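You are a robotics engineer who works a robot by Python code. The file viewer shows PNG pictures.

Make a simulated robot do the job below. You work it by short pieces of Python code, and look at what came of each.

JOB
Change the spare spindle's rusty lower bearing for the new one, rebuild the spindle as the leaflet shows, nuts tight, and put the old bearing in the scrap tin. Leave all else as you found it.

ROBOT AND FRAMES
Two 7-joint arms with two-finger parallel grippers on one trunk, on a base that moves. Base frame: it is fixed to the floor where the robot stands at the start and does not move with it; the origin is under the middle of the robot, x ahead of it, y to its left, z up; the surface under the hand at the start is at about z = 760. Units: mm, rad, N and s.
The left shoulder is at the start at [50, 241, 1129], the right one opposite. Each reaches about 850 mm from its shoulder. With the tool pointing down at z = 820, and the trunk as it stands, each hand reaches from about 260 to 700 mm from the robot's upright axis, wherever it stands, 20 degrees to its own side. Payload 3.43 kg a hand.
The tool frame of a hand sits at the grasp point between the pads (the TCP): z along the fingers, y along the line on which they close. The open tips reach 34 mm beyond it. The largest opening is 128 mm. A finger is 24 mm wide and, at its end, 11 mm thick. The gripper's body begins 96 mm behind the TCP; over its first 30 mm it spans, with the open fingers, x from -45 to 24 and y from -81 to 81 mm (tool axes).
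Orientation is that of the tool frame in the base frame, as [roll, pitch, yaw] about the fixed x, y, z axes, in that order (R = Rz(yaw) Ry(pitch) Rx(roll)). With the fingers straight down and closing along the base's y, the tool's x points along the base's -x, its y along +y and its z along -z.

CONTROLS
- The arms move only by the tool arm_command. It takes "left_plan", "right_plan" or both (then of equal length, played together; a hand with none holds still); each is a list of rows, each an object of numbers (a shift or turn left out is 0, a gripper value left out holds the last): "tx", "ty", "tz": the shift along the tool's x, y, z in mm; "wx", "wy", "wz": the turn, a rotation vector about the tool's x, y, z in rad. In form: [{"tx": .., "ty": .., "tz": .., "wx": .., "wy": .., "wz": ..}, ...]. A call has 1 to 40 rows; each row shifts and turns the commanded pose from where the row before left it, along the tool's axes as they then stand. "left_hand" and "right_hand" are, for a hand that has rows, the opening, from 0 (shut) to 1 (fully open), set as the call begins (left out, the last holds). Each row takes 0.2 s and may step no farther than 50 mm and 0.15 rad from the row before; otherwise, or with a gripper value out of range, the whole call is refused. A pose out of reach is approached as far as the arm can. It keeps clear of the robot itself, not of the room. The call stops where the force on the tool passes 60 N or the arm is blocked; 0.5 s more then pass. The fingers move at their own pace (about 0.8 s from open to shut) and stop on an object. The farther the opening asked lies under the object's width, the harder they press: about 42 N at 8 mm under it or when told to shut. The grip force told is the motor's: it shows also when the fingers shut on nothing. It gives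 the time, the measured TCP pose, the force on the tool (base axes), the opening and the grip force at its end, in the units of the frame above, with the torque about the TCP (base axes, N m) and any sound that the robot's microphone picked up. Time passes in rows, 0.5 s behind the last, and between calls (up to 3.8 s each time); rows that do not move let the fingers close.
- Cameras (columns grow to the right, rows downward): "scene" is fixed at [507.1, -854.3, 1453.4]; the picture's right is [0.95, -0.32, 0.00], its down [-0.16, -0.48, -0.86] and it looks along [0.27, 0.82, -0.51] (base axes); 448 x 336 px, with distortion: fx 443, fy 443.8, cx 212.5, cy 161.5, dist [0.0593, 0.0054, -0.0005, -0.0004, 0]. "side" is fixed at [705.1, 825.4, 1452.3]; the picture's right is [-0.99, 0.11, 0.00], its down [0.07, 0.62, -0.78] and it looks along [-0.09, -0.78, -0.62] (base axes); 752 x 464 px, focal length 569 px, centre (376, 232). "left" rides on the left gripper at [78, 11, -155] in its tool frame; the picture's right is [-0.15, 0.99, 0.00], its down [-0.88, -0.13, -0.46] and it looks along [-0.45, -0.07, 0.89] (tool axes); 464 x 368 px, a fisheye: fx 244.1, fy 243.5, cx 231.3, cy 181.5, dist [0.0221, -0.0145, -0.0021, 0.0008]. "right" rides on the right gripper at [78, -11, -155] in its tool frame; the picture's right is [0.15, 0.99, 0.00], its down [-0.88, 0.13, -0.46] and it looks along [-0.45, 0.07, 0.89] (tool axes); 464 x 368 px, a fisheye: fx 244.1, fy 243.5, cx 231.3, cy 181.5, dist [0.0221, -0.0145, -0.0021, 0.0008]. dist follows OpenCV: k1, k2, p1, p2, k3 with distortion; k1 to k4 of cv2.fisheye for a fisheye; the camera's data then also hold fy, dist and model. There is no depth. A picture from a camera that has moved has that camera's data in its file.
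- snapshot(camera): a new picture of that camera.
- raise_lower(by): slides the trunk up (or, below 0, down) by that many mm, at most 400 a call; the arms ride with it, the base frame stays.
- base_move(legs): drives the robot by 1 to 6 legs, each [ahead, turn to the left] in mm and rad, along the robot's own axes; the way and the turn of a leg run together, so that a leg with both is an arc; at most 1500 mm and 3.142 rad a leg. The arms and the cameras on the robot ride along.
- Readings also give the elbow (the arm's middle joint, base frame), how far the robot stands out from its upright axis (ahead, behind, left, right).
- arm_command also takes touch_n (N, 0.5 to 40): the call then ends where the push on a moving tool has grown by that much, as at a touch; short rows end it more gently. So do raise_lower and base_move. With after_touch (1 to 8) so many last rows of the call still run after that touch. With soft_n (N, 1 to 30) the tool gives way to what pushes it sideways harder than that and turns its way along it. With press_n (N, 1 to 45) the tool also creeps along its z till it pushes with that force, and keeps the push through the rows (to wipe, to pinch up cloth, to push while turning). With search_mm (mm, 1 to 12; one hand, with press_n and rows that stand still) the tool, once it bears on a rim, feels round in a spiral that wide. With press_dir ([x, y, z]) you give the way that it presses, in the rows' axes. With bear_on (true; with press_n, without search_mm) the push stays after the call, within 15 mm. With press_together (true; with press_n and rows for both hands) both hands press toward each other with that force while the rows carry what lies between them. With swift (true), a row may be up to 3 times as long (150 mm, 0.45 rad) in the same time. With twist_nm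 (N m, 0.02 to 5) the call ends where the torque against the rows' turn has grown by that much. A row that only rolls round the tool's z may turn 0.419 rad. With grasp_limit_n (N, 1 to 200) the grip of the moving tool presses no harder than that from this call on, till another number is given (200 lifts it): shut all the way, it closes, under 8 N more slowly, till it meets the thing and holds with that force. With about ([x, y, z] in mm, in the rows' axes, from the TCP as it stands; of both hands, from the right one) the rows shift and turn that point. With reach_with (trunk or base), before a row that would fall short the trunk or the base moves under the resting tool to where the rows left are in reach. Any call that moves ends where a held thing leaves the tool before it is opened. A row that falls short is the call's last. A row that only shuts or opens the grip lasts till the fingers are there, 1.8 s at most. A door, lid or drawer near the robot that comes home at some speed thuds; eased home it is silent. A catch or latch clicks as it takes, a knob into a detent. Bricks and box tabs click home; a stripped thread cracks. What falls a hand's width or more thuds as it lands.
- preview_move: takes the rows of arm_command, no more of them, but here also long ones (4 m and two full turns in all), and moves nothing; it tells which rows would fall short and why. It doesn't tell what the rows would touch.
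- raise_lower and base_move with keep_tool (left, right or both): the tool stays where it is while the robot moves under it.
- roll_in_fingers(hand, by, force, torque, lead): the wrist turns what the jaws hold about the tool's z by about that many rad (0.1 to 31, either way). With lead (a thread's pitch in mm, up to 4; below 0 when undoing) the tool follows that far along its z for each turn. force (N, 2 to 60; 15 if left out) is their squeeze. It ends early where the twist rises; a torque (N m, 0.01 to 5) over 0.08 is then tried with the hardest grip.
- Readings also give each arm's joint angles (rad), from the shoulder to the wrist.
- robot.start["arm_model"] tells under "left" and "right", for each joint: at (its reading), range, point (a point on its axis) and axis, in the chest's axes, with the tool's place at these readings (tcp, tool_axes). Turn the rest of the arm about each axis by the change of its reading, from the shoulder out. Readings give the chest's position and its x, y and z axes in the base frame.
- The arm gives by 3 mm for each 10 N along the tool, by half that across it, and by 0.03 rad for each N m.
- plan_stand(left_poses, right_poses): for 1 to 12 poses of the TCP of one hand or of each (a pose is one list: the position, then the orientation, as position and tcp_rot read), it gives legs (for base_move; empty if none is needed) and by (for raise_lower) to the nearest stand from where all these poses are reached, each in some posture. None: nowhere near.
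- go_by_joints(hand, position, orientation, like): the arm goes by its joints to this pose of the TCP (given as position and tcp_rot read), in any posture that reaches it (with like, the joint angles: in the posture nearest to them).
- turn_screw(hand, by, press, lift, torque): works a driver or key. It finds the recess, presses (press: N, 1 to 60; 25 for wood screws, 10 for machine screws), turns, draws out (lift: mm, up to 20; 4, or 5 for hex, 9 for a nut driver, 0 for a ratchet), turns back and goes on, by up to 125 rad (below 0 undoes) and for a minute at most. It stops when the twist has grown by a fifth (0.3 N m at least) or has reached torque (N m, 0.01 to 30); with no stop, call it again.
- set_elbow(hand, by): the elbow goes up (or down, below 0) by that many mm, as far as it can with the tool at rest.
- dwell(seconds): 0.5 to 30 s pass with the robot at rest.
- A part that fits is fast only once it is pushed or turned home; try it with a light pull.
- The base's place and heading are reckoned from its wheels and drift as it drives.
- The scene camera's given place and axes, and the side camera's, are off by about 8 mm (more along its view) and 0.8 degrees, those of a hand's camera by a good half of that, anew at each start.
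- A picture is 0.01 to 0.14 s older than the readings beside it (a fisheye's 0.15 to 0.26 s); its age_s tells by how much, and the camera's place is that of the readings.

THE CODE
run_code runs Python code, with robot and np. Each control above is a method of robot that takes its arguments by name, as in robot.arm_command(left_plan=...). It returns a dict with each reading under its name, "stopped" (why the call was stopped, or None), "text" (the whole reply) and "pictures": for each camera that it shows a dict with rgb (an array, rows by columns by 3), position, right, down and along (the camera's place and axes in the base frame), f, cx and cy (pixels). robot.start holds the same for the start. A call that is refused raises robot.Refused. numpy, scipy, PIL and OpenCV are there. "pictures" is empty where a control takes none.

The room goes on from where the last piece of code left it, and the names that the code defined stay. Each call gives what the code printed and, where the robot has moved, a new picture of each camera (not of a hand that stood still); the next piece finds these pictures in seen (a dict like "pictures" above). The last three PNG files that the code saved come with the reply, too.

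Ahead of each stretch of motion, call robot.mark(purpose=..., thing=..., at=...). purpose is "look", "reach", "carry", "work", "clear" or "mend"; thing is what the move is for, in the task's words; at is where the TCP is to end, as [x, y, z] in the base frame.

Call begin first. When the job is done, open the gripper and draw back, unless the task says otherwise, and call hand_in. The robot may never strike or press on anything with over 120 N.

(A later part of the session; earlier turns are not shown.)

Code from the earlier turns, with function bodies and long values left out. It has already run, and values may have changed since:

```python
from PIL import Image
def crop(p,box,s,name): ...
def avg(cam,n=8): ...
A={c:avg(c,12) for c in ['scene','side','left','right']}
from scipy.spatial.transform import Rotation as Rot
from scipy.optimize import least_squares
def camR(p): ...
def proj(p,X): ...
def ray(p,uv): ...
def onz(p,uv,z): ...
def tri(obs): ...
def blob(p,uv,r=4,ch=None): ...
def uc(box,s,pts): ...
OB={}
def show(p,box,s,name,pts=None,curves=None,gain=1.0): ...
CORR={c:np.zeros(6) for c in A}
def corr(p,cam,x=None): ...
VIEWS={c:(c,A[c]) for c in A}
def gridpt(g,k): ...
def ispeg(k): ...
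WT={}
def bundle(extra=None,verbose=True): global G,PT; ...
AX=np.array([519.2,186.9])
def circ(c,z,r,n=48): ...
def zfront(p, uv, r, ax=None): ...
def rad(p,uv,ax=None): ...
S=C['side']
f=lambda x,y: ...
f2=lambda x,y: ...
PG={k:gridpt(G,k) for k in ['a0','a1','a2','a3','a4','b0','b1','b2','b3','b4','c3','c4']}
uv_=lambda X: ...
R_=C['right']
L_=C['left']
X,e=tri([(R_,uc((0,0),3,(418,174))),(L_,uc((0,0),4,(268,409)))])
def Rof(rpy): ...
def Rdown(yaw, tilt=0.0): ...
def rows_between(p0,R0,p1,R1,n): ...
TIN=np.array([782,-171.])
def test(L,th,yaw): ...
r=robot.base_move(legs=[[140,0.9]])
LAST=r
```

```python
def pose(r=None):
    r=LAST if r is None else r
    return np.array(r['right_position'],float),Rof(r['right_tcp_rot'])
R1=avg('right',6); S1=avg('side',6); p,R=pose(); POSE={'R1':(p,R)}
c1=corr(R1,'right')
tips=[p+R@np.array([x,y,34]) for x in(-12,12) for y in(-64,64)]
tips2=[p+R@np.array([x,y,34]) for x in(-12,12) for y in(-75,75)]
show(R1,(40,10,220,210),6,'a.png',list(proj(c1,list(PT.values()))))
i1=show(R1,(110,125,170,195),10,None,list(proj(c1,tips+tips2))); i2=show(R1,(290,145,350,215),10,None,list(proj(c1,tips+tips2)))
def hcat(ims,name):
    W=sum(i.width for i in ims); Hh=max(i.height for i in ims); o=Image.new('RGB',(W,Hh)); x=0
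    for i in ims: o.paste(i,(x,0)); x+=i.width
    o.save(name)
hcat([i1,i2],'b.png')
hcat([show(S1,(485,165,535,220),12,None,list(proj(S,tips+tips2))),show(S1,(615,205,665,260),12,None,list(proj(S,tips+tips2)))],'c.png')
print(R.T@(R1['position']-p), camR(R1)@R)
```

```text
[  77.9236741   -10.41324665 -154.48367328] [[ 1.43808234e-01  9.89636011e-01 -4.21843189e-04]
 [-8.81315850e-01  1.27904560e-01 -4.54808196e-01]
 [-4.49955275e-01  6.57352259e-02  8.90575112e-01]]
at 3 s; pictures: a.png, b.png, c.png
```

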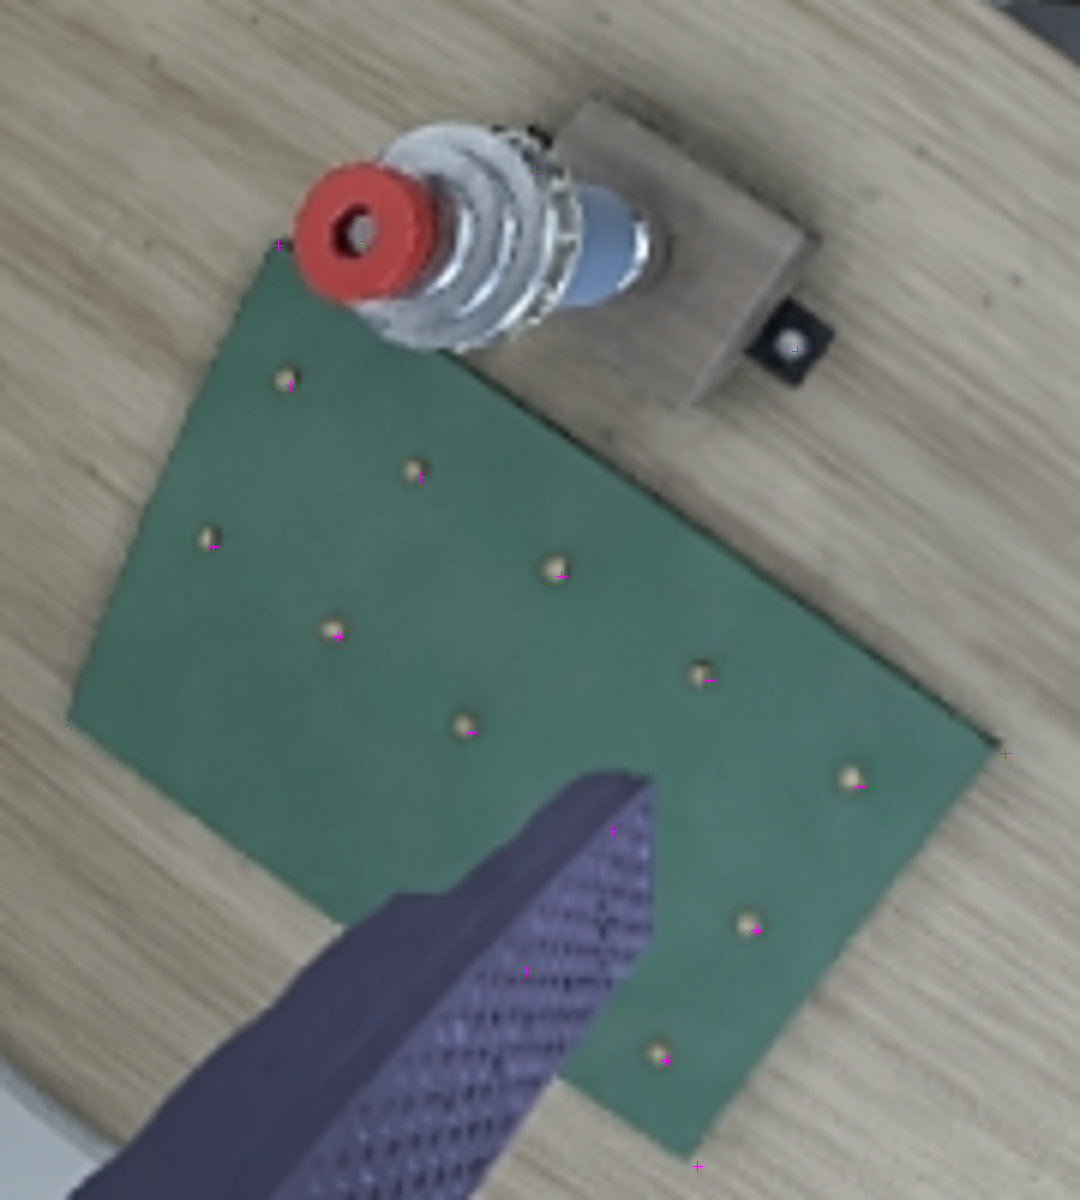

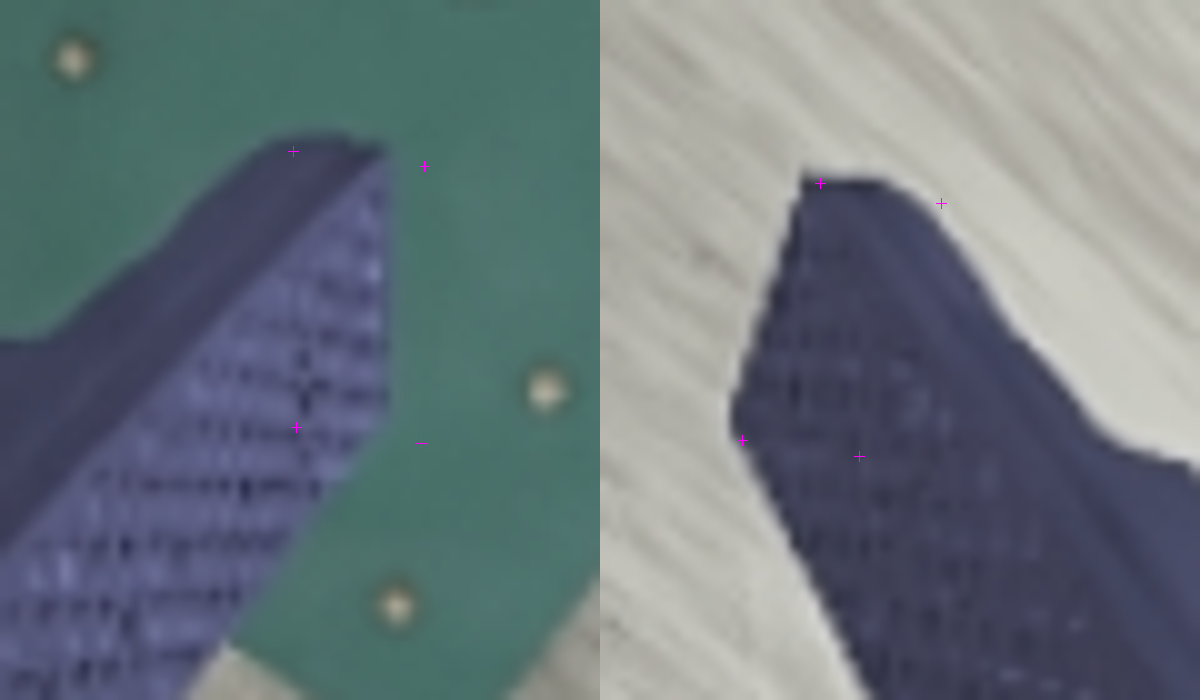

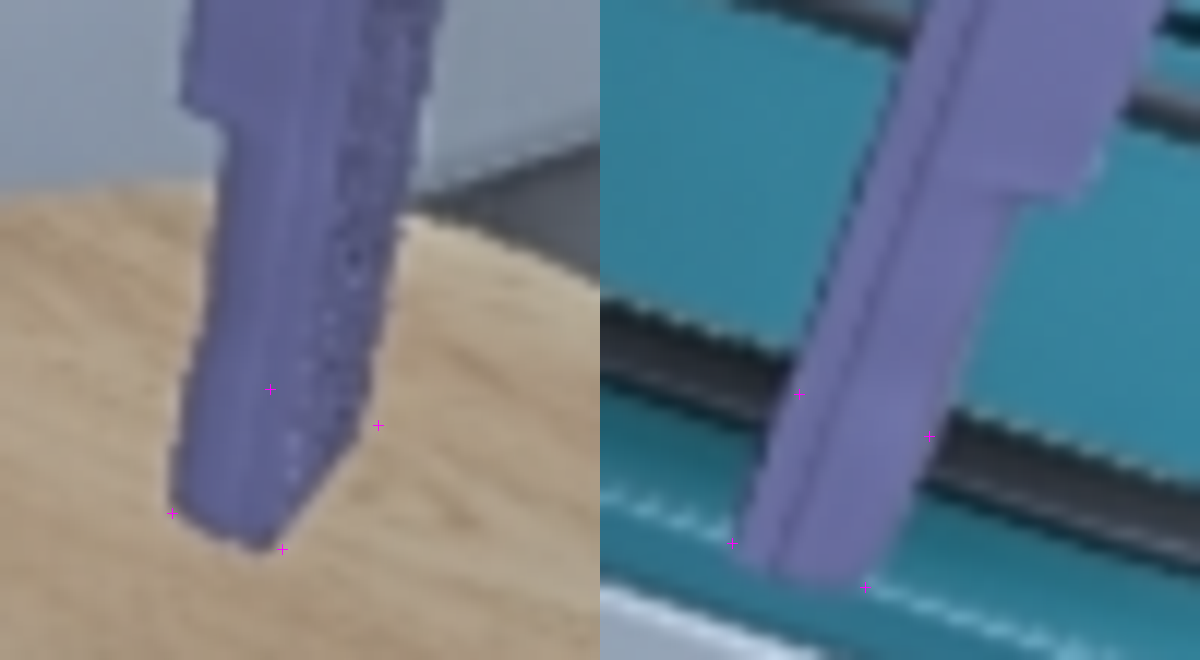

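```python
def addview(name,pic,keys,extra=None,r=3):
    VIEWS[name]=('right',pic); c=corr(pic,'right')
    for k in keys:
        u0=proj(c,PT[k] if k in PT else gridpt(G,k))[0]; u=blob(pic,u0,r)
        OB.setdefault(k,{})[name]=u
    for k,uv in (extra or {}).items(): OB.setdefault(k,{})[name]=np.array(uv)
addview('R1',R1,['a0','a1','a2','a3','a4','b0','b1','b2','b4','c4'],{'top':uc((40,10),6,(356,232)),'s1':uc((40,10),6,(791,344)),'m10':uc((40,10),6,(67,717)),'m01':uc((40,10),6,(1000,746)),'m11':uc((40,10),6,(691,1160))})
# nominal camera in the tool frame
pp,RR=pose(robot.start); CAMT=dict(A['right']); CAMT['position']=RR.T@(robot.start['pictures']['right']['position']-pp)
CAMT['right'],CAMT['down'],CAMT['along']=camR(robot.start['pictures']['right'])@RR
print(CAMT['position'],camR(CAMT))
def toolpose(pic):
    R=camR(pic).T@camR(CAMT); u,_,vt=np.linalg.svd(R); R=u@vt
    return pic['position']-R@CAMT['position'],R
TIPOBS=[((12,-64,34),uc((110,125),10,(388,145))),((-12,-64,34),uc((110,125),10,(390,418))),((12,64,34),uc((290,145),10,(203,172))),((-12,64,34),uc((290,145),10,(130,420)))]
p1,Rr1=toolpose(R1)
SIDEOBS=[(p1+Rr1@np.array([-12,-64,34]),uc((485,165),12,(270,553))),(p1+Rr1@np.array([12,-64,34]),uc((485,165),12,(362,428))),(p1+Rr1@np.array([-12,64,34]),uc((615,205),12,(132,550)))]
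OLD=np.zeros(3); FS=0.0
def moved(p,t):
    Rz=Rot.from_euler('z',t[2]).as_matrix(); q=dict(p); c=np.array([120,60,0.])
    q['position']=Rz@(p['position']-c)+c+np.r_[t[:2],0]
    for k in('right','down','along'): q[k]=Rz@p[k]
    return q
def bundle(extra=None,verbose=True):
    global G,PT,OLD,PZ
    cams=list(CORR); free=[k for k in OB if not ispeg(k)]
    x0=np.r_[np.concatenate([CORR[c] for c in cams]),G,OLD,np.concatenate([PT[k] if k in PT else tri([(corr(VIEWS[v][1],VIEWS[v][0]),uv) for v,uv in OB[k].items()])[0] for k in free]),np.zeros(6*len(VIEWS))]
    n=33+3*len(free)
    def unpack(x):
        C={c:x[6*i:6*i+6] for i,c in enumerate(cams)}; g=x[24:30]; pt={k:x[33+3*i:36+3*i] for i,k in enumerate(free)}
        for k in OB:
            if ispeg(k): pt[k]=gridpt(g,k)
        V={}
        for i,(v,(c,p)) in enumerate(VIEWS.items()):
            if v in('scene','side','left','right'): p=moved(p,x[30:33])
            V[v]=corr(p,c,C[c]+x[n+6*i:n+6*i+6])
        return C,g,pt,V
    def res(x):
        C,g,pt,V=unpack(x); r=[]
        for v in V:
            ks=[k for k in OB if v in OB[k]]
            if ks: r+=list(((proj(V[v],[pt[k] for k in ks])-np.array([OB[k][v] for k in ks]))/np.array([WT.get((k,v),0.3) for k in ks])[:,None]).ravel())
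        for c in cams:
            s=(np.array([5,5,10]),0.008) if c in('scene','side') else (np.array([3,3,6]),0.005)
            r+=list(C[c][:3]/s[0])+list(C[c][3:]/s[1])
        r+=list(x[30:33]/[3,3,0.015]); r+=list((x[n:].reshape(-1,6)/[.4,.4,.4,.001,.001,.001]).ravel())
        r+=[(pt[k][2]-pt['m00'][2])/0.3 for k in('m10','m01','m11')]+[(pt['s0'][2]-pt['s1'][2])/0.3]
        r+=list(((pt['s0']+pt['s1'])/2-pt['top'])[:2]/0.7)
        ct=corr(CAMT,'right',C['right'])
        for X,uv in TIPOBS: r+=list((proj(ct,X)[0]-uv)/0.5)
        for X,uv in SIDEOBS: r+=list((proj(V['side'],X)[0]-uv)/0.8)
        if extra: r+=list(extra(pt,g,C,V))
        return np.array(r)
    s=least_squares(res,x0,loss='soft_l1',x_scale='jac'); C_,G,PT,V=unpack(s.x); CORR.update(C_); OLD=s.x[30:33]
    sd=np.sqrt(np.diag(np.linalg.inv(s.jac.T@s.jac)))
    global S,SC,VV; S=V['side']; SC=V['scene']; VV=V
    if verbose:
        print('cost',round(s.cost,1),len(s.fun),'old',OLD.round(3)); print('grid',G.round(3).tolist(),sd[24:30].round(2))
        for c in cams: print(c,CORR[c][:3].round(1),np.degrees(CORR[c][3:]).round(2))
        for i,k in enumerate(free): print(k,PT[k].round(1),sd[33+3*i:36+3*i].round(1))
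        print('big',[(k,v,(proj(V[v],PT[k])[0]-uv).round(1).tolist()) for k,o in OB.items() for v,uv in o.items() if np.abs(proj(V[v],PT[k])[0]-uv).max()>0.7])
        print('tips',[(proj(corr(CAMT,'right'),X)[0]-uv).round(1).tolist() for X,uv in TIPOBS],[(proj(S,X)[0]-uv).round(1).tolist() for X,uv in SIDEOBS])
bundle()
```

```text
[  78.7049631   -11.7681132  -154.23102897] [[ 1.45197000e-01  9.89360310e-01  8.65068593e-04]
 [-8.79752352e-01  1.29527612e-01 -4.57265717e-01]
 [-4.52527743e-01  6.57103158e-02  8.89273353e-01]]
cost 24.7 227 old [-2.831e+00  5.430e-01 -2.000e-03]
grid [654.195, 136.217, 772.4, 0.358, 69.547, 64.624] [1.29 1.34 1.84 0.   0.34 0.25]
scene [ 1.8 -0.2 14.7] [-0.13 -0.06  0.33]
side [ 3.4 -4.5  0.6] [-0.14  0.12  0.08]
left [ 0.8  2.5 -6.6] [ 0.23 -0.08  0.01]
right [ 2.8 -2.1 14.2] [-0.29 -0.03 -0.11]
top [517.3 189.2 968.7] [0.8 0.9 1.1]
s1 [497.4 242.1 767.3] [0.9 1.1 2. ]
s0 [537.  135.1 767.3] [1.1 1.3 2. ]
nb [716.4 366.3 775.8] [1.5 1.2 2. ]
m00 [630.   89.3 767.2] [1.3 1.5 1.9]
m10 [833.6 166.3 767.2] [2.  1.7 1.9]
m01 [514.5 396.3 767.3] [0.9 1.  1.9]
m11 [717.6 473.6 767.3] [1.7 1.4 1.9]
big []
tips [[0.3, -0.3], [-0.1, 0.4], [0.1, -0.6], [-0.5, 0.6]] [[0.2, 0.1], [0.6, -0.1], [0.1, 0.0]]
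at 3 s; pictures: none, as the robot has not moved
```

```python
YAW=0.36
def dense(pts,rad=25):
    # polyline with rounded corners
    pts=[np.array(q,float) for q in pts]; out=[pts[0]]
    for i in range(1,len(pts)-1):
        a,b,c=pts[i-1],pts[i],pts[i+1]; la,lc=np.linalg.norm(b-a),np.linalg.norm(c-b)
        rr=rad[i-1] if hasattr(rad,'__len__') else rad
        if la<1e-6 or lc<1e-6: continue
        s=b+(a-b)/la*min(rr,la*(1 if i==1 else .5)); e=b+(c-b)/lc*min(rr,lc*(1 if i==len(pts)-2 else .5))
        for t in np.linspace(0,1,12): out.append((1-t)**2*s+2*t*(1-t)*b+t*t*e)
    out.append(pts[-1]); return np.array(out)
def plan(pts,Rend=None,step=40,rad=25,start=None,ramp=14,rot=(0,1)):
    p0,R0=start if start is not None else pose()
    Rend=R0 if Rend is None else Rend
    D=dense([p0]+list(pts),rad); s=np.r_[0,np.cumsum(np.linalg.norm(np.diff(D,axis=0),axis=1))]; Lt=max(s[-1],1e-6)
    rv=Rot.from_matrix(R0.T@Rend).as_rotvec(); ang=np.linalg.norm(rv)
    n=1
    while True:
        v=np.minimum(np.minimum(np.arange(1,n+1),np.arange(n,0,-1))*ramp,step).astype(float)
        fr=np.cumsum(v)/v.sum(); g=np.clip((fr-rot[0])/(rot[1]-rot[0]),0,1)
        if v.sum()>=Lt and ang*np.diff(np.r_[0,g]).max()<=0.14: break
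        n+=1
    rows=[]; p,R=p0,R0
    for f_,g_ in zip(fr,g):
        pn=np.array([np.interp(f_*Lt,s,D[:,k]) for k in range(3)]); Rn=R0@Rot.from_rotvec(rv*g_).as_matrix()
        rows+=rows_between(p,R,pn,Rn,1); p,R=pn,Rn
    return rows
def brief(r):
    p,R=pose(r); e=Rot.from_matrix(R@Rdown(YAW).T).as_rotvec()
    print('t',r['time'],'p',p.tolist(),'dR',e.round(3).tolist(),'F',list(r['right_force']),'T',list(r['right_ft_torque']),'w',r['right_width'],'g',r['right_finger_force'],'j7',r['right_joint angles'][6],'stop',r['stopped'])
    std=('time','left_','right_','trunk travel','robot x','stands out','chest')
    for l in r['text'].split('\n'):
        if l and not l.startswith(std): print('   ',l)
def cmd(rows,w=None,**kw):
    global LAST
    if w is not None: kw['right_hand']=float(np.clip(w/128,0,1))
    r=robot.arm_command(right_plan=rows,**kw); LAST=r; brief(r); return r
def go(pts,Rend=None,w=None,step=40,rad=25,ramp=14,rot=(0,1),still=0,**kw):
    return cmd(plan(pts,Rdown(YAW) if Rend is None else Rend,step,rad,ramp=ramp,rot=rot)+[{'tz':0.0}]*still,w,**kw)
def mark(pu,th,at): robot.mark(purpose=pu,thing=th,at=[round(float(x),1) for x in at])
AX=PT['top'][:2].copy()
tgt=[*AX,1025]
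print(robot.preview_move(right_plan=plan([[*AX,1070],tgt],Rdown(YAW),rad=40))['text'])
mark('reach','red nut',[*AX,994])
r=go([[*AX,1070],tgt],w=50,rad=40,rot=(0,0.85)); print(r['text'])
```

```text
every row is in reach
t 4.8 p [516.5, 190.1, 1023.8] dR [-0.002, 0.003, 0.001] F [0.1, 0.0, 0.3] T [0.0, 0.01, 0.01] w 49.7 g 0.0 j7 -1.447 stop None
    right joints allow a turn about the tool's z of: [4.712, -1.571]
time: 4.8
left_position: [99.2, 690.6, 1073.9]
left_tcp_rot: [-3.141, 0.001, -2.256]
left_force: [-1.2, -0.3, 0.9]
left_ft_torque: [0.01, -0.01, -0.01]
left_width: 128.1
left_finger_force: 0.0
left_joint angles: [-0.614, 2.258, 0.668, 1.379, 2.119, -1.611, 0.241]
left_elbow: [-131.7, 497.8, 1289.3]
right_position: [516.5, 190.1, 1023.8]
right_tcp_rot: [-3.141, -0.003, -2.781]
right_force: [0.1, 0.0, 0.3]
right_ft_torque: [0.0, 0.01, 0.01]
right_width: 49.7
right_finger_force: 0.0
right_joint angles: [2.026, 0.981, -1.625, 2.128, -1.176, 1.71, -1.447]
right_elbow: [642.6, -78.8, 1210.8]
right joints allow a turn about the tool's z of: [4.712, -1.571]
trunk travel left (down, up): [-300.0, 101.0]
robot x, y, heading: [121.0, 59.9, 0.891]
stands out: [521.0, 280.0, 543.0, 547.0]
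chest position: [120.9, 58.0, 1128.9]
chest axes: [[0.6318, 0.7751, 0.0], [-0.7751, 0.6318, -0.0001], [-0.0001, 0.0, 1.0]]
at 5 s; pictures: scene, right, side
```

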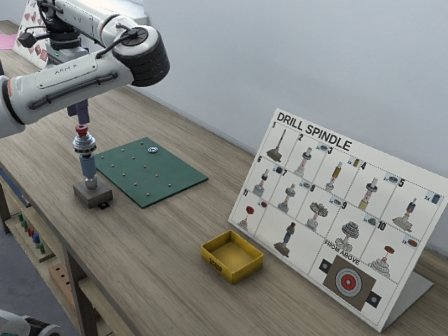

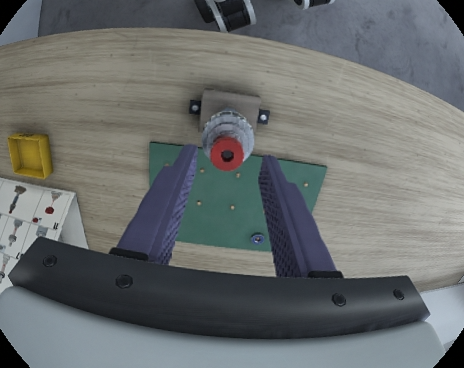

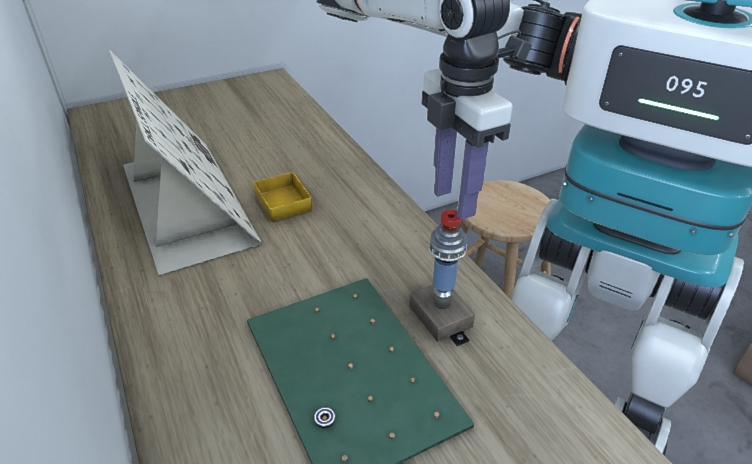

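```python
R2=avg('right',6); S2=avg('side',6)
p,R=pose(); print(R.T@(R2['position']-p),(camR(R2)@R).round(4))
c2=corr(R2,'right')
def tipsat(pic,w):
    p,R=toolpose(pic); return [p+R@np.array([x,y,34]) for x in(-12,12) for y in(-w/2,w/2)]
def withcam(c,pic): q=dict(c); q['rgb']=pic['rgb']; return q
show(R2,(140,80,340,260),6,'a.png',list(proj(c2,list(PT.values())+tipsat(R2,49.7))),[proj(c2,circ(AX,968.7,15.2))])
show(S2,(420,170,490,270),11,'b.png',list(proj(S,tipsat(R2,49.7)+[PT['top']])))
show(R2,(0,170,100,280),9,'c.png')
```

```text
[  76.80178326  -11.49399092 -156.5635151 ] [[ 0.1456  0.9893 -0.    ]
 [-0.8816  0.1298 -0.4538]
 [-0.4489  0.0662  0.8911]]
at 5 s; pictures: a.png, b.png, c.png
```

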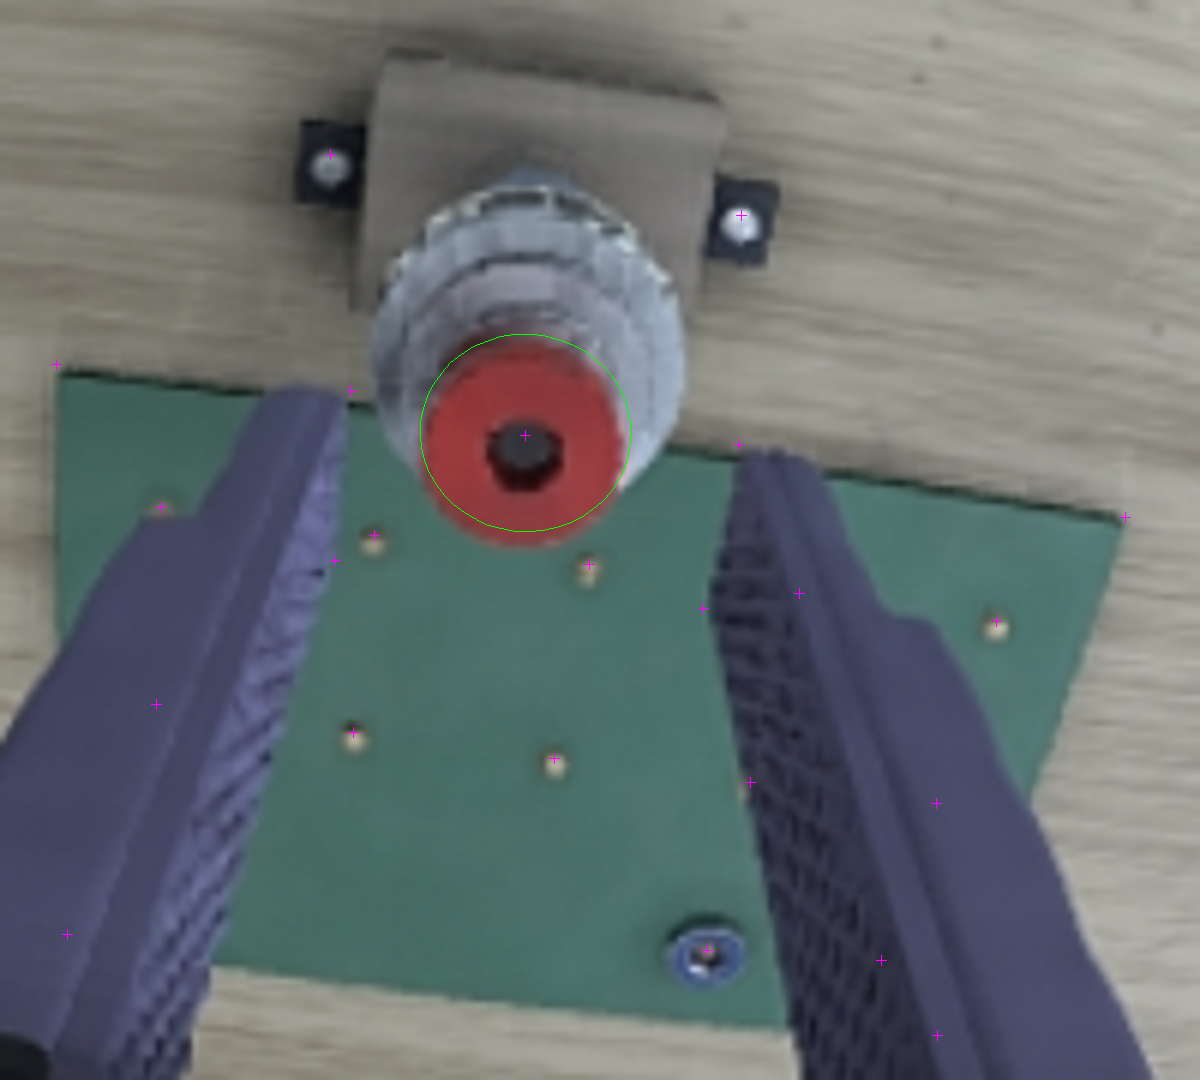

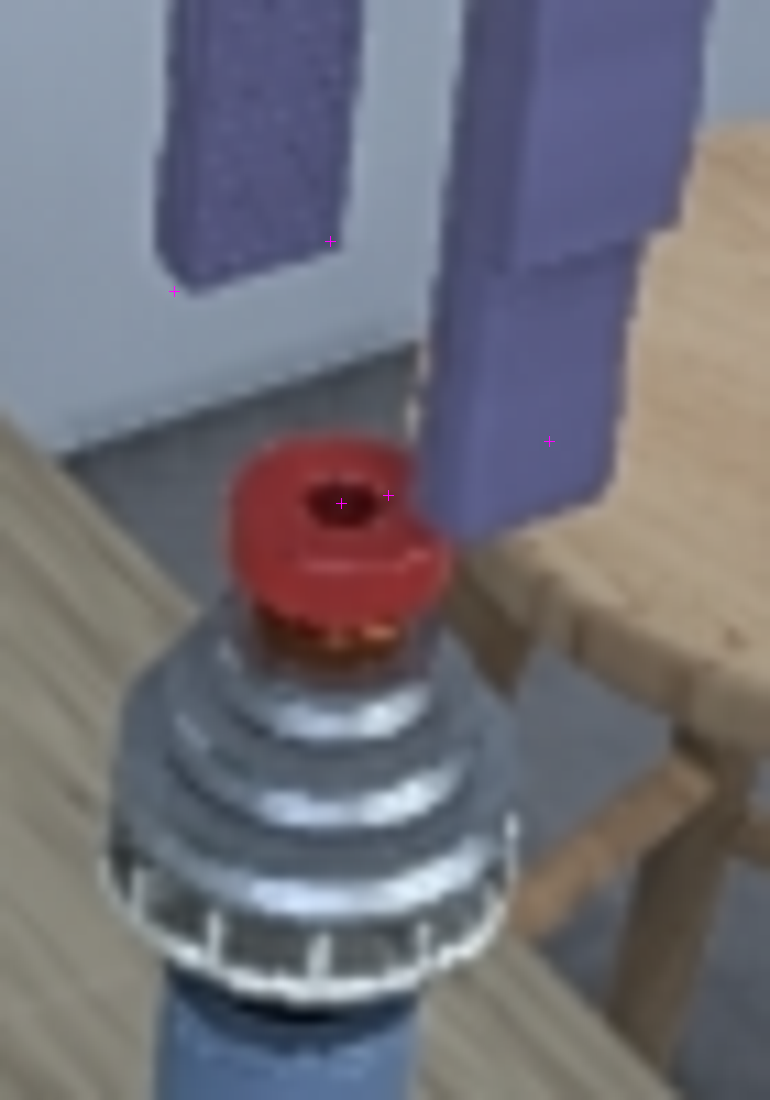

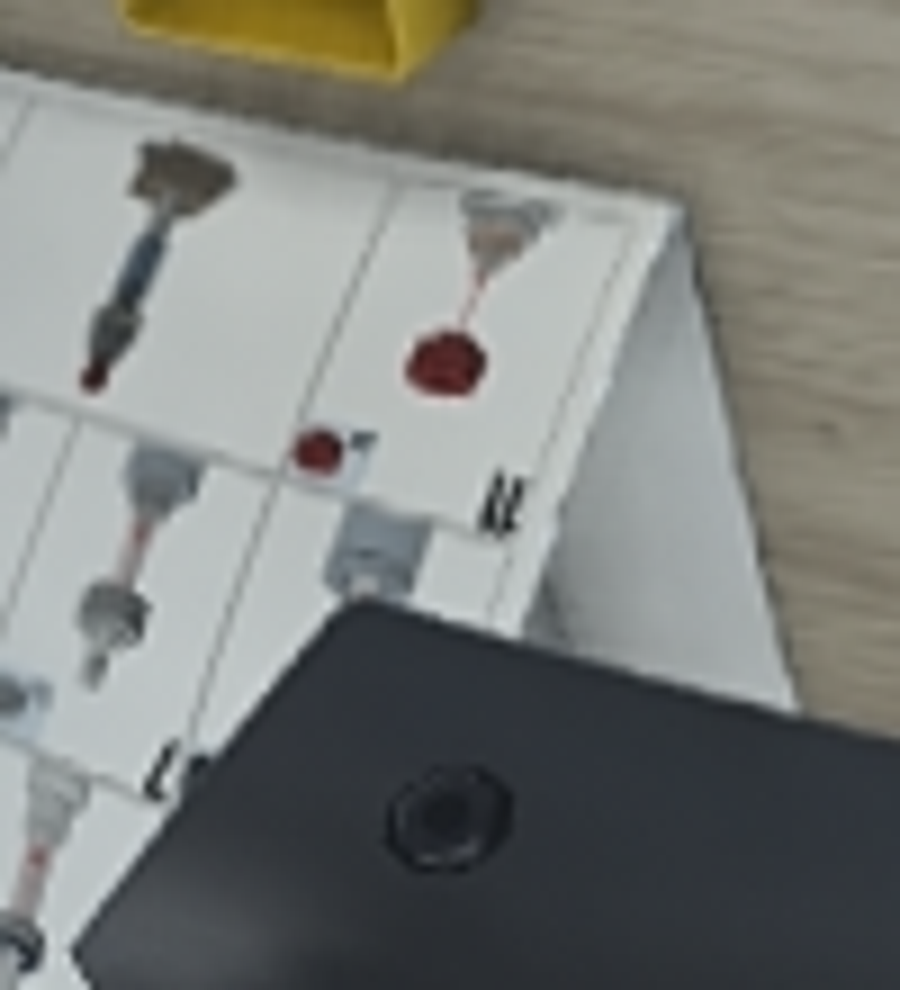

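```python
s=robot.snapshot(camera='right'); print(s.keys()); print(s['pictures']['right']['position'],R2['position'],seen['right']['position'],LAST['pictures']['right']['position'])
q=LAST['pictures']['right']; print(R.T@(q['position']-p),(camR(q)@R).round(4))
def redfit(pic,uv,rmax=30):
    im=pic['rgb'].astype(float); return im
f3=lambda x,y: uc((140,80),6,(x,y))
VIEWS['R2']=('right',R2)
for k,xy in dict(a1=(373,543),a2=(588,572),a4=(996,628),b1=(353,739),b2=(554,766)).items(): OB[k]['R2']=blob(R2,f3(*xy),3)
for k,xy in dict(top=(525,452),s0=(330,166),s1=(741,225),m00=(55,376),m01=(1125,525),nb=(706,957)).items(): OB[k]['R2']=f3(*xy)
WT[('nb','R2')]=0.6; WT[('nb','side')]=0.8
hcat([show(R2,(175,130,215,185),12,None),show(R2,(245,140,285,195),12,None),show(R2,(205,130,250,180),12,None,[f3(525,452)],gain=1.5)],'a.png')
```

```text
dict_keys(['stopped', 'text', 'taken', 'pictures'])
Traceback (most recent call last):
  File "code17", line 2, in <module>
    s=robot.snapshot(camera='right'); print(s.keys()); print(s['pictures']['right']['position'],R2['position'],seen['right']['position'],LAST['pictures']['right']['position'])
                                                                                                                                         ~~~~~~~~~~~~~~~~^^^^^^^^^
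KeyError: 'right'
at 5 s; pictures: none, as the robot has not moved
```

```python
print(s['pictures']['right']['position'],R2['position'],seen['right']['position'])
f3=lambda x,y: uc((140,80),6,(x,y))
VIEWS['R2']=('right',R2)
for k,xy in dict(a1=(373,543),a2=(588,572),a4=(996,628),b1=(353,739),b2=(554,766)).items(): OB[k]['R2']=blob(R2,f3(*xy),3)
for k,xy in dict(top=(525,452),s0=(330,166),s1=(741,225),m00=(55,376),m01=(1125,525),nb=(706,957)).items(): OB[k]['R2']=f3(*xy)
WT[('nb','R2')]=0.6; WT[('nb','side')]=0.8
hcat([show(R2,(175,130,215,185),12,None),show(R2,(245,140,285,195),12,None),show(R2,(205,130,250,180),12,None,[f3(525,452)],gain=1.5)],'a.png')
```

```text
[ 449.1  152.5 1180.6] [ 449.1  152.5 1180.6] [ 449.1  152.5 1180.6]
at 5 s; pictures: a.png
```

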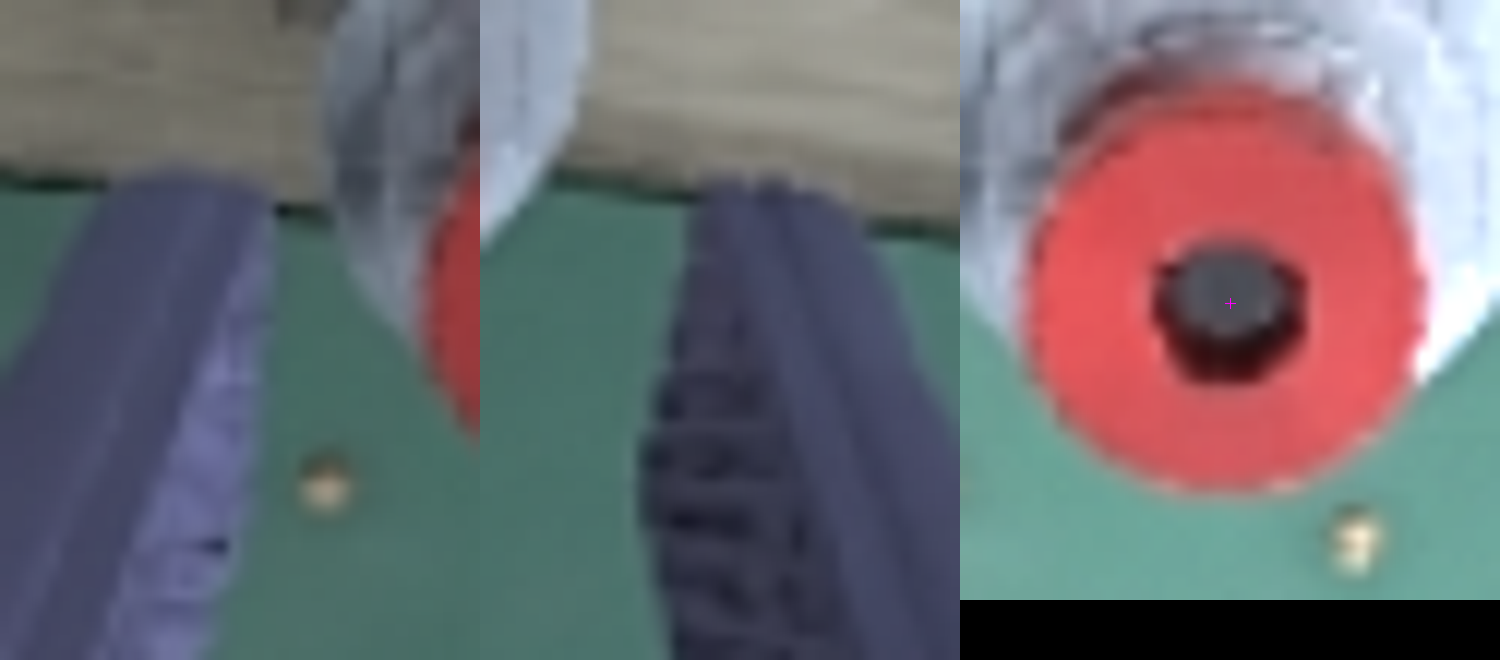

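```python
OB['top']['R2']=np.array([226.7,155.2]); WT[('top','R2')]=0.2; WT[('top','left')]=0.6; WT[('top','right')]=0.5;WT[('top','scene')]=0.5
CAMT['position']=np.array([78,-11,-155.]); 
M=np.array([[0.1450,0.9894,0],[-0.8810,0.1291,-0.4553],[-0.4505,0.0660,0.8903]]); u_,_,vt=np.linalg.svd(M); CAMT['right'],CAMT['down'],CAMT['along']=u_@vt
TIPOBS=[((12,-1,34),128.1,uc((110,125),10,(388,145))),((-12,-1,34),128.1,uc((110,125),10,(390,418))),((12,1,34),128.1,uc((290,145),10,(203,172))),((-12,1,34),128.1,uc((290,145),10,(130,420))),
 ((12,-1,34),49.9,uc((175,130),12,(277,195))),((-12,-1,34),49.9,uc((175,130),12,(250,515))),((12,1,34),49.9,uc((245,140),12,(222,182))),((-12,1,34),49.9,uc((245,140),12,(160,490)))]
SIDEOBS=[('R1',(-12,-1,34),128.1,uc((485,165),12,(270,553))),('R1',(12,-1,34),128.1,uc((485,165),12,(362,428))),('R1',(-12,1,34),128.1,uc((615,205),12,(132,550))),
 ('R2',(-12,-1,34),49.9,uc((420,170),11,(190,297))),('R2',(12,-1,34),49.9,uc((420,170),11,(342,248)))]
FG=np.zeros(3)
def tippt(X,w,fg): return np.array([X[0]+np.sign(X[0])*fg[0],X[1]*(w/2+fg[1]),X[2]+fg[2]])
def bundle(extra=None,verbose=True):
    global G,PT,OLD,FG,S,SC,VV,CT
    cams=list(CORR); free=[k for k in OB if not ispeg(k)]
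    x0=np.r_[np.concatenate([CORR[c] for c in cams]),G,OLD,FG,np.concatenate([PT[k] if k in PT else tri([(corr(VIEWS[v][1],VIEWS[v][0]),uv) for v,uv in OB[k].items()])[0] for k in free]),np.zeros(6*len(VIEWS))]
    n=36+3*len(free)
    def unpack(x):
        C={c:x[6*i:6*i+6] for i,c in enumerate(cams)}; g=x[24:30]; pt={k:x[36+3*i:39+3*i] for i,k in enumerate(free)}
        for k in OB:
            if ispeg(k): pt[k]=gridpt(g,k)
        V={};V0={}
        for i,(v,(c,p)) in enumerate(VIEWS.items()):
            if v in('scene','side','left','right'): p=moved(p,x[30:33])
            V0[v]=corr(p,c,x[n+6*i:n+6*i+6]); V[v]=corr(V0[v],c,C[c])
        return C,g,pt,V,V0
    def fing(x,C,V,V0):
        ct=corr(CAMT,'right',C['right']); a=[proj(ct,tippt(X,w,x[33:36]))[0]-uv for X,w,uv in TIPOBS]; b=[]
        for v,X,w,uv in SIDEOBS:
            p,R=toolpose(V0[v]); b.append(proj(V['side'],p+R@tippt(X,w,x[33:36]))[0]-uv)
        return np.array(a),np.array(b)
    def res(x):
        C,g,pt,V,V0=unpack(x); r=[]
        for v in V:
            ks=[k for k in OB if v in OB[k]]
            if ks: r+=list(((proj(V[v],[pt[k] for k in ks])-np.array([OB[k][v] for k in ks]))/np.array([WT.get((k,v),0.3) for k in ks])[:,None]).ravel())
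        for c in cams:
            s=(np.array([5,5,10]),0.008) if c in('scene','side') else (np.array([3,3,7]),0.005)
            r+=list(C[c][:3]/s[0])+list(C[c][3:]/s[1])
        r+=list(x[30:33]/[3,3,0.015]); r+=list((x[n:].reshape(-1,6)/[.7,.7,.7,.002,.002,.002]).ravel()); r+=list(x[33:36]/[1,1,.7])
        r+=[(pt[k][2]-pt['m00'][2])/0.3 for k in('m10','m01','m11')]+[(pt['s0'][2]-pt['s1'][2])/0.3]
        r+=list(((pt['s0']+pt['s1'])/2-pt['top'])[:2]/0.5)
        a,b=fing(x,C,V,V0); r+=list(a.ravel()/0.4)+list(b.ravel()/0.6)
        if extra: r+=list(extra(pt,g,C,V))
        return np.array(r)
    s=least_squares(res,x0,loss='soft_l1',x_scale='jac'); C_,G,PT,V,V0=unpack(s.x); CORR.update(C_); OLD=s.x[30:33]; FG=s.x[33:36]
    sd=np.sqrt(np.diag(np.linalg.inv(s.jac.T@s.jac)))
    S=V['side']; SC=V['scene']; VV=V; CT=corr(CAMT,'right')
    if verbose:
        print('cost',round(s.cost,1),len(s.fun),'old',OLD.round(3),'fg',FG.round(2)); print('grid',G.round(3).tolist(),sd[24:30].round(2))
        for c in cams: print(c,CORR[c][:3].round(1),np.degrees(CORR[c][3:]).round(2))
        for i,k in enumerate(free): print(k,PT[k].round(1),sd[36+3*i:39+3*i].round(1))
        print('big',[(k,v,(proj(V[v],PT[k])[0]-uv).round(1).tolist()) for k,o in OB.items() for v,uv in o.items() if np.abs(proj(V[v],PT[k])[0]-uv).max()>0.7])
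        a,b=fing(s.x,C_,V,V0); print('tips',a.round(1).tolist(),b.round(1).tolist())
        for v in V:
            if v[0]=='R': 
                p,R=toolpose(V0[v]); print(v,p.round(1),(p-toolpose(VIEWS[v][1])[0]).round(1),'top in tool',(R.T@(PT['top']-p)).round(2))
bundle()
```

```text
cost 27.4 270 old [-0.436  0.234 -0.   ] fg [-0.5   0.45  0.01]
grid [656.181, 135.981, 772.527, 0.36, 69.709, 64.769] [1.17 1.12 1.63 0.   0.33 0.25]
scene [ 2.1 -0.1 12.2] [-0.12 -0.06  0.32]
side [ 3.3 -4.4 -1.2] [-0.09  0.13  0.07]
left [ 0.7  1.4 -7.8] [ 0.12 -0.08  0.02]
right [ 1.7 -3.  13.3] [-0.37  0.02 -0.08]
top [518.9 188.7 969.2] [0.8 0.8 1.1]
s1 [499.  242.  767.6] [0.9 0.9 1.7]
s0 [539.  135.  767.5] [1.  1.  1.7]
nb [718.4 366.7 775.8] [1.5 1.3 1.8]
m00 [632.2  88.8 767.5] [1.2 1.2 1.7]
m10 [835.9 166.5 767.4] [1.7 1.5 1.7]
m01 [515.9 396.6 767.5] [1.  1.1 1.7]
m11 [719.4 474.2 767.5] [1.7 1.5 1.7]
big []
tips [[0.3, 0.6], [-0.1, -0.1], [0.1, 0.1], [-0.1, 0.1], [0.1, -0.3], [-0.2, -0.1], [0.1, -0.2], [-0.4, 0.2]] [[0.1, -0.1], [0.1, 0.4], [0.4, 0.1], [0.0, -0.3], [-0.2, -0.1]]
R1 [ 438.4  363.4 1114. ] [0.5 0.4 0.6] top in tool [  85.16 -173.1   144.15]
R2 [ 517.   189.7 1024.8] [-0.5 -0.3 -0.5] top in tool [-1.71 -1.58 55.59]
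at 5 s; pictures: none, as the robot has not moved
```

```python
AX=PT['top'][:2].copy()
mark('reach','red nut',[*AX,992.7])
cmd([dict(tx=-1.2,ty=-1.1,tz=12),dict(tx=-.5,ty=-.5,tz=13),dict(tz=7.1)],w=42)
r=cmd([dict(tz=0)]*4,w=0,grasp_limit_n=20)
def ftool(r=None):
    r=LAST if r is None else r; p,R=pose(r); return (R.T@np.array(r['right_force'])).round(1),(R.T@np.array(r['right_ft_torque'])).round(3)
print(ftool())
def look(name='a.png',box=(178,110,278,200),sbox=(415,190,485,290),n=3,curves=None,scurves=None,pts=None):
    global HP,SP
    HP=avg('right',n); SP=avg('side',n)
    a=show(HP,box,900/(box[3]-box[1]),None,pts,curves,gain=1.25); b=show(SP,sbox,900/(sbox[3]-sbox[1]),None,None,scurves,gain=1.1)
    hcat([a,b],name); print('cam pose',toolpose(HP)[0].round(1))
look(curves=[proj(CT,circ((0,0),23.5,15.1))])
```

```text
t 5.8 p [518.6, 189.4, 991.8] dR [-0.002, 0.003, 0.001] F [-0.7, 0.0, 0.2] T [-0.01, -0.04, -0.01] w 41.8 g 0.0 j7 -1.449 stop None
    right joints allow a turn about the tool's z of: [4.538, -1.571]
t 7.6 p [518.7, 189.2, 991.8] dR [-0.002, 0.003, 0.001] F [0.3, 0.2, -0.2] T [0.0, 0.02, 0.04] w 28.9 g 19.9 j7 -1.449 stop None
    right joints allow a turn about the tool's z of: [4.538, -1.571]
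(array([-0.4,  0.1,  0.2]), array([-0.007,  0.019, -0.04 ]))
cam pose [518.7 189.1 993.4]
at 8 s; pictures: scene, right, side, a.png
```

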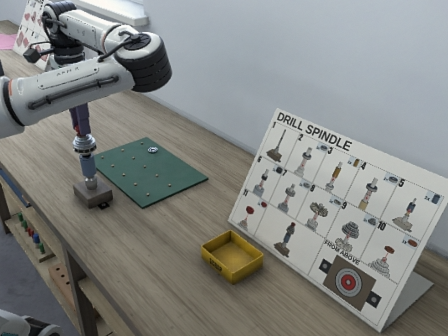

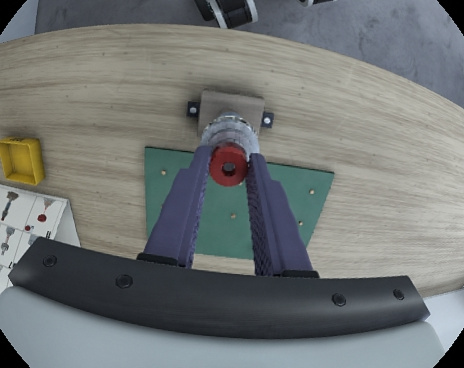

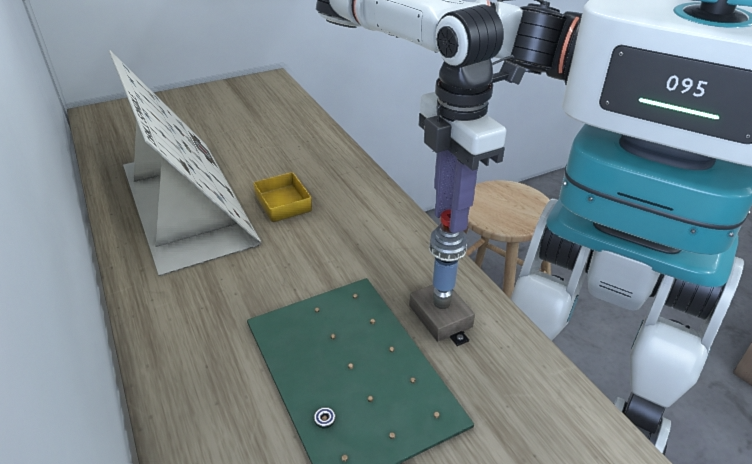

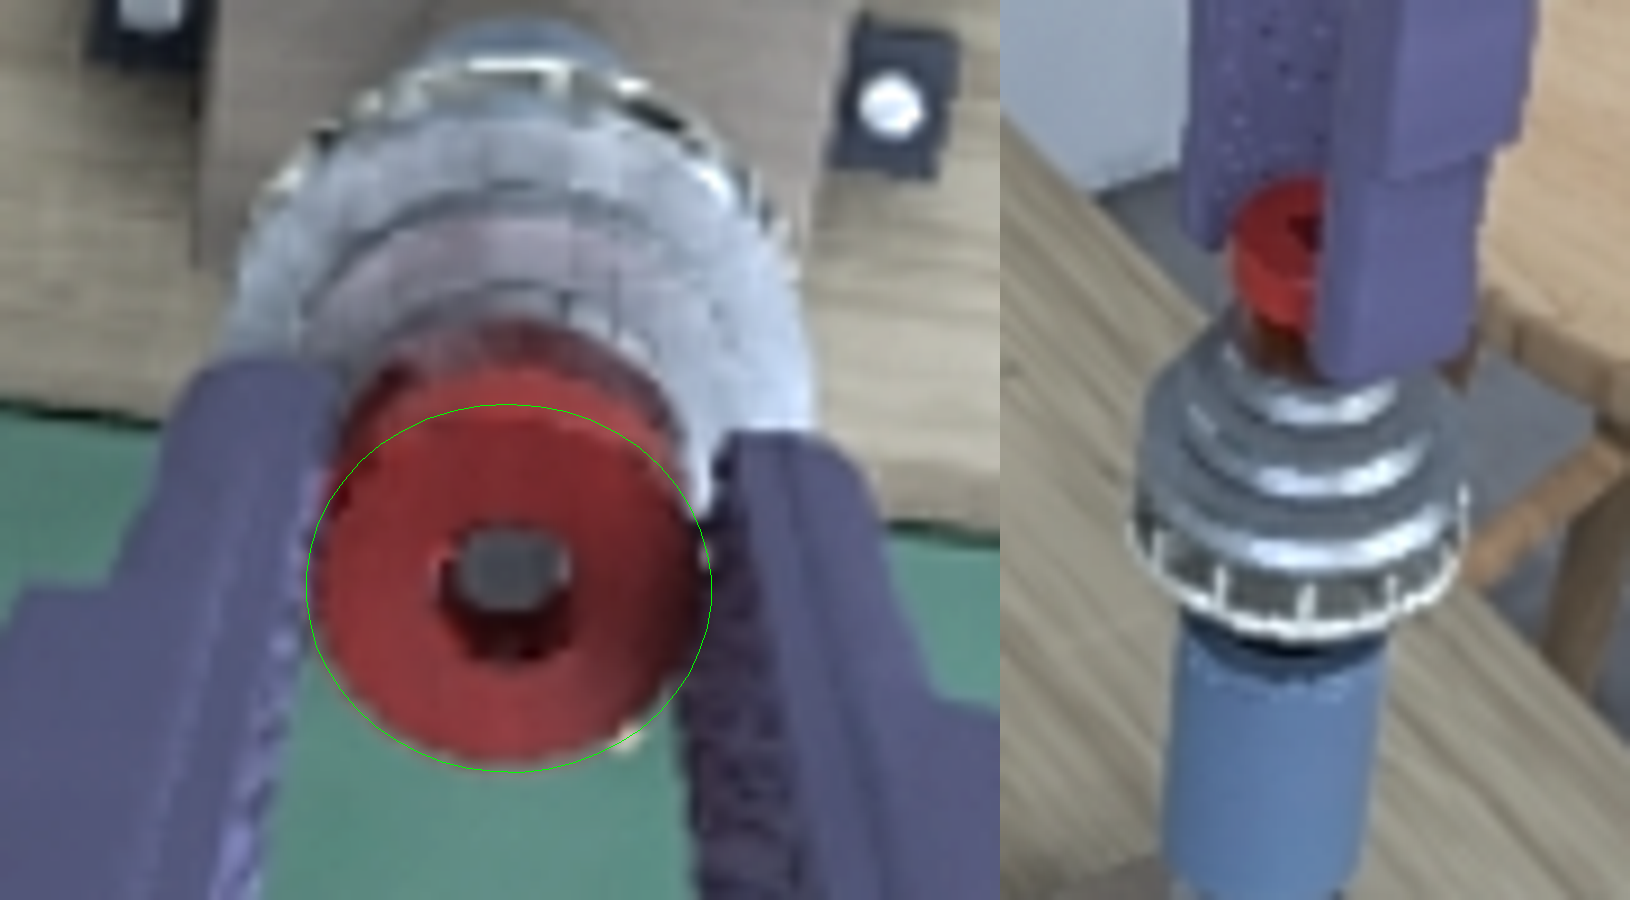

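```python
def roll(by,force=20,torque=None,lead=None):
    global LAST
    kw=dict(hand='right',by=by,force=force)
    if torque is not None: kw['torque']=torque
    if lead is not None: kw['lead']=lead
    r=robot.roll_in_fingers(**kw); LAST=r; brief(r); return r
H0,S0=HP,SP
mark('work','red nut',[*AX,996])
r=roll(-12.6,20,1.0,-1.5)
look(curves=[proj(CT,circ((0,0),23.5,15.1))])
```

```text
t 64.8 p [518.3, 188.8, 995.0] dR [0.009, -0.002, 0.037] F [0.2, 0.4, 0.2] T [0.0, 0.04, -0.02] w 44.2 g 0.0 j7 -1.395 stop None
    fingers rolled: -12.601
    strokes: 5
cam pose [519.3 188.5 994.7]
at 65 s; pictures: scene, right, side, a.png
```

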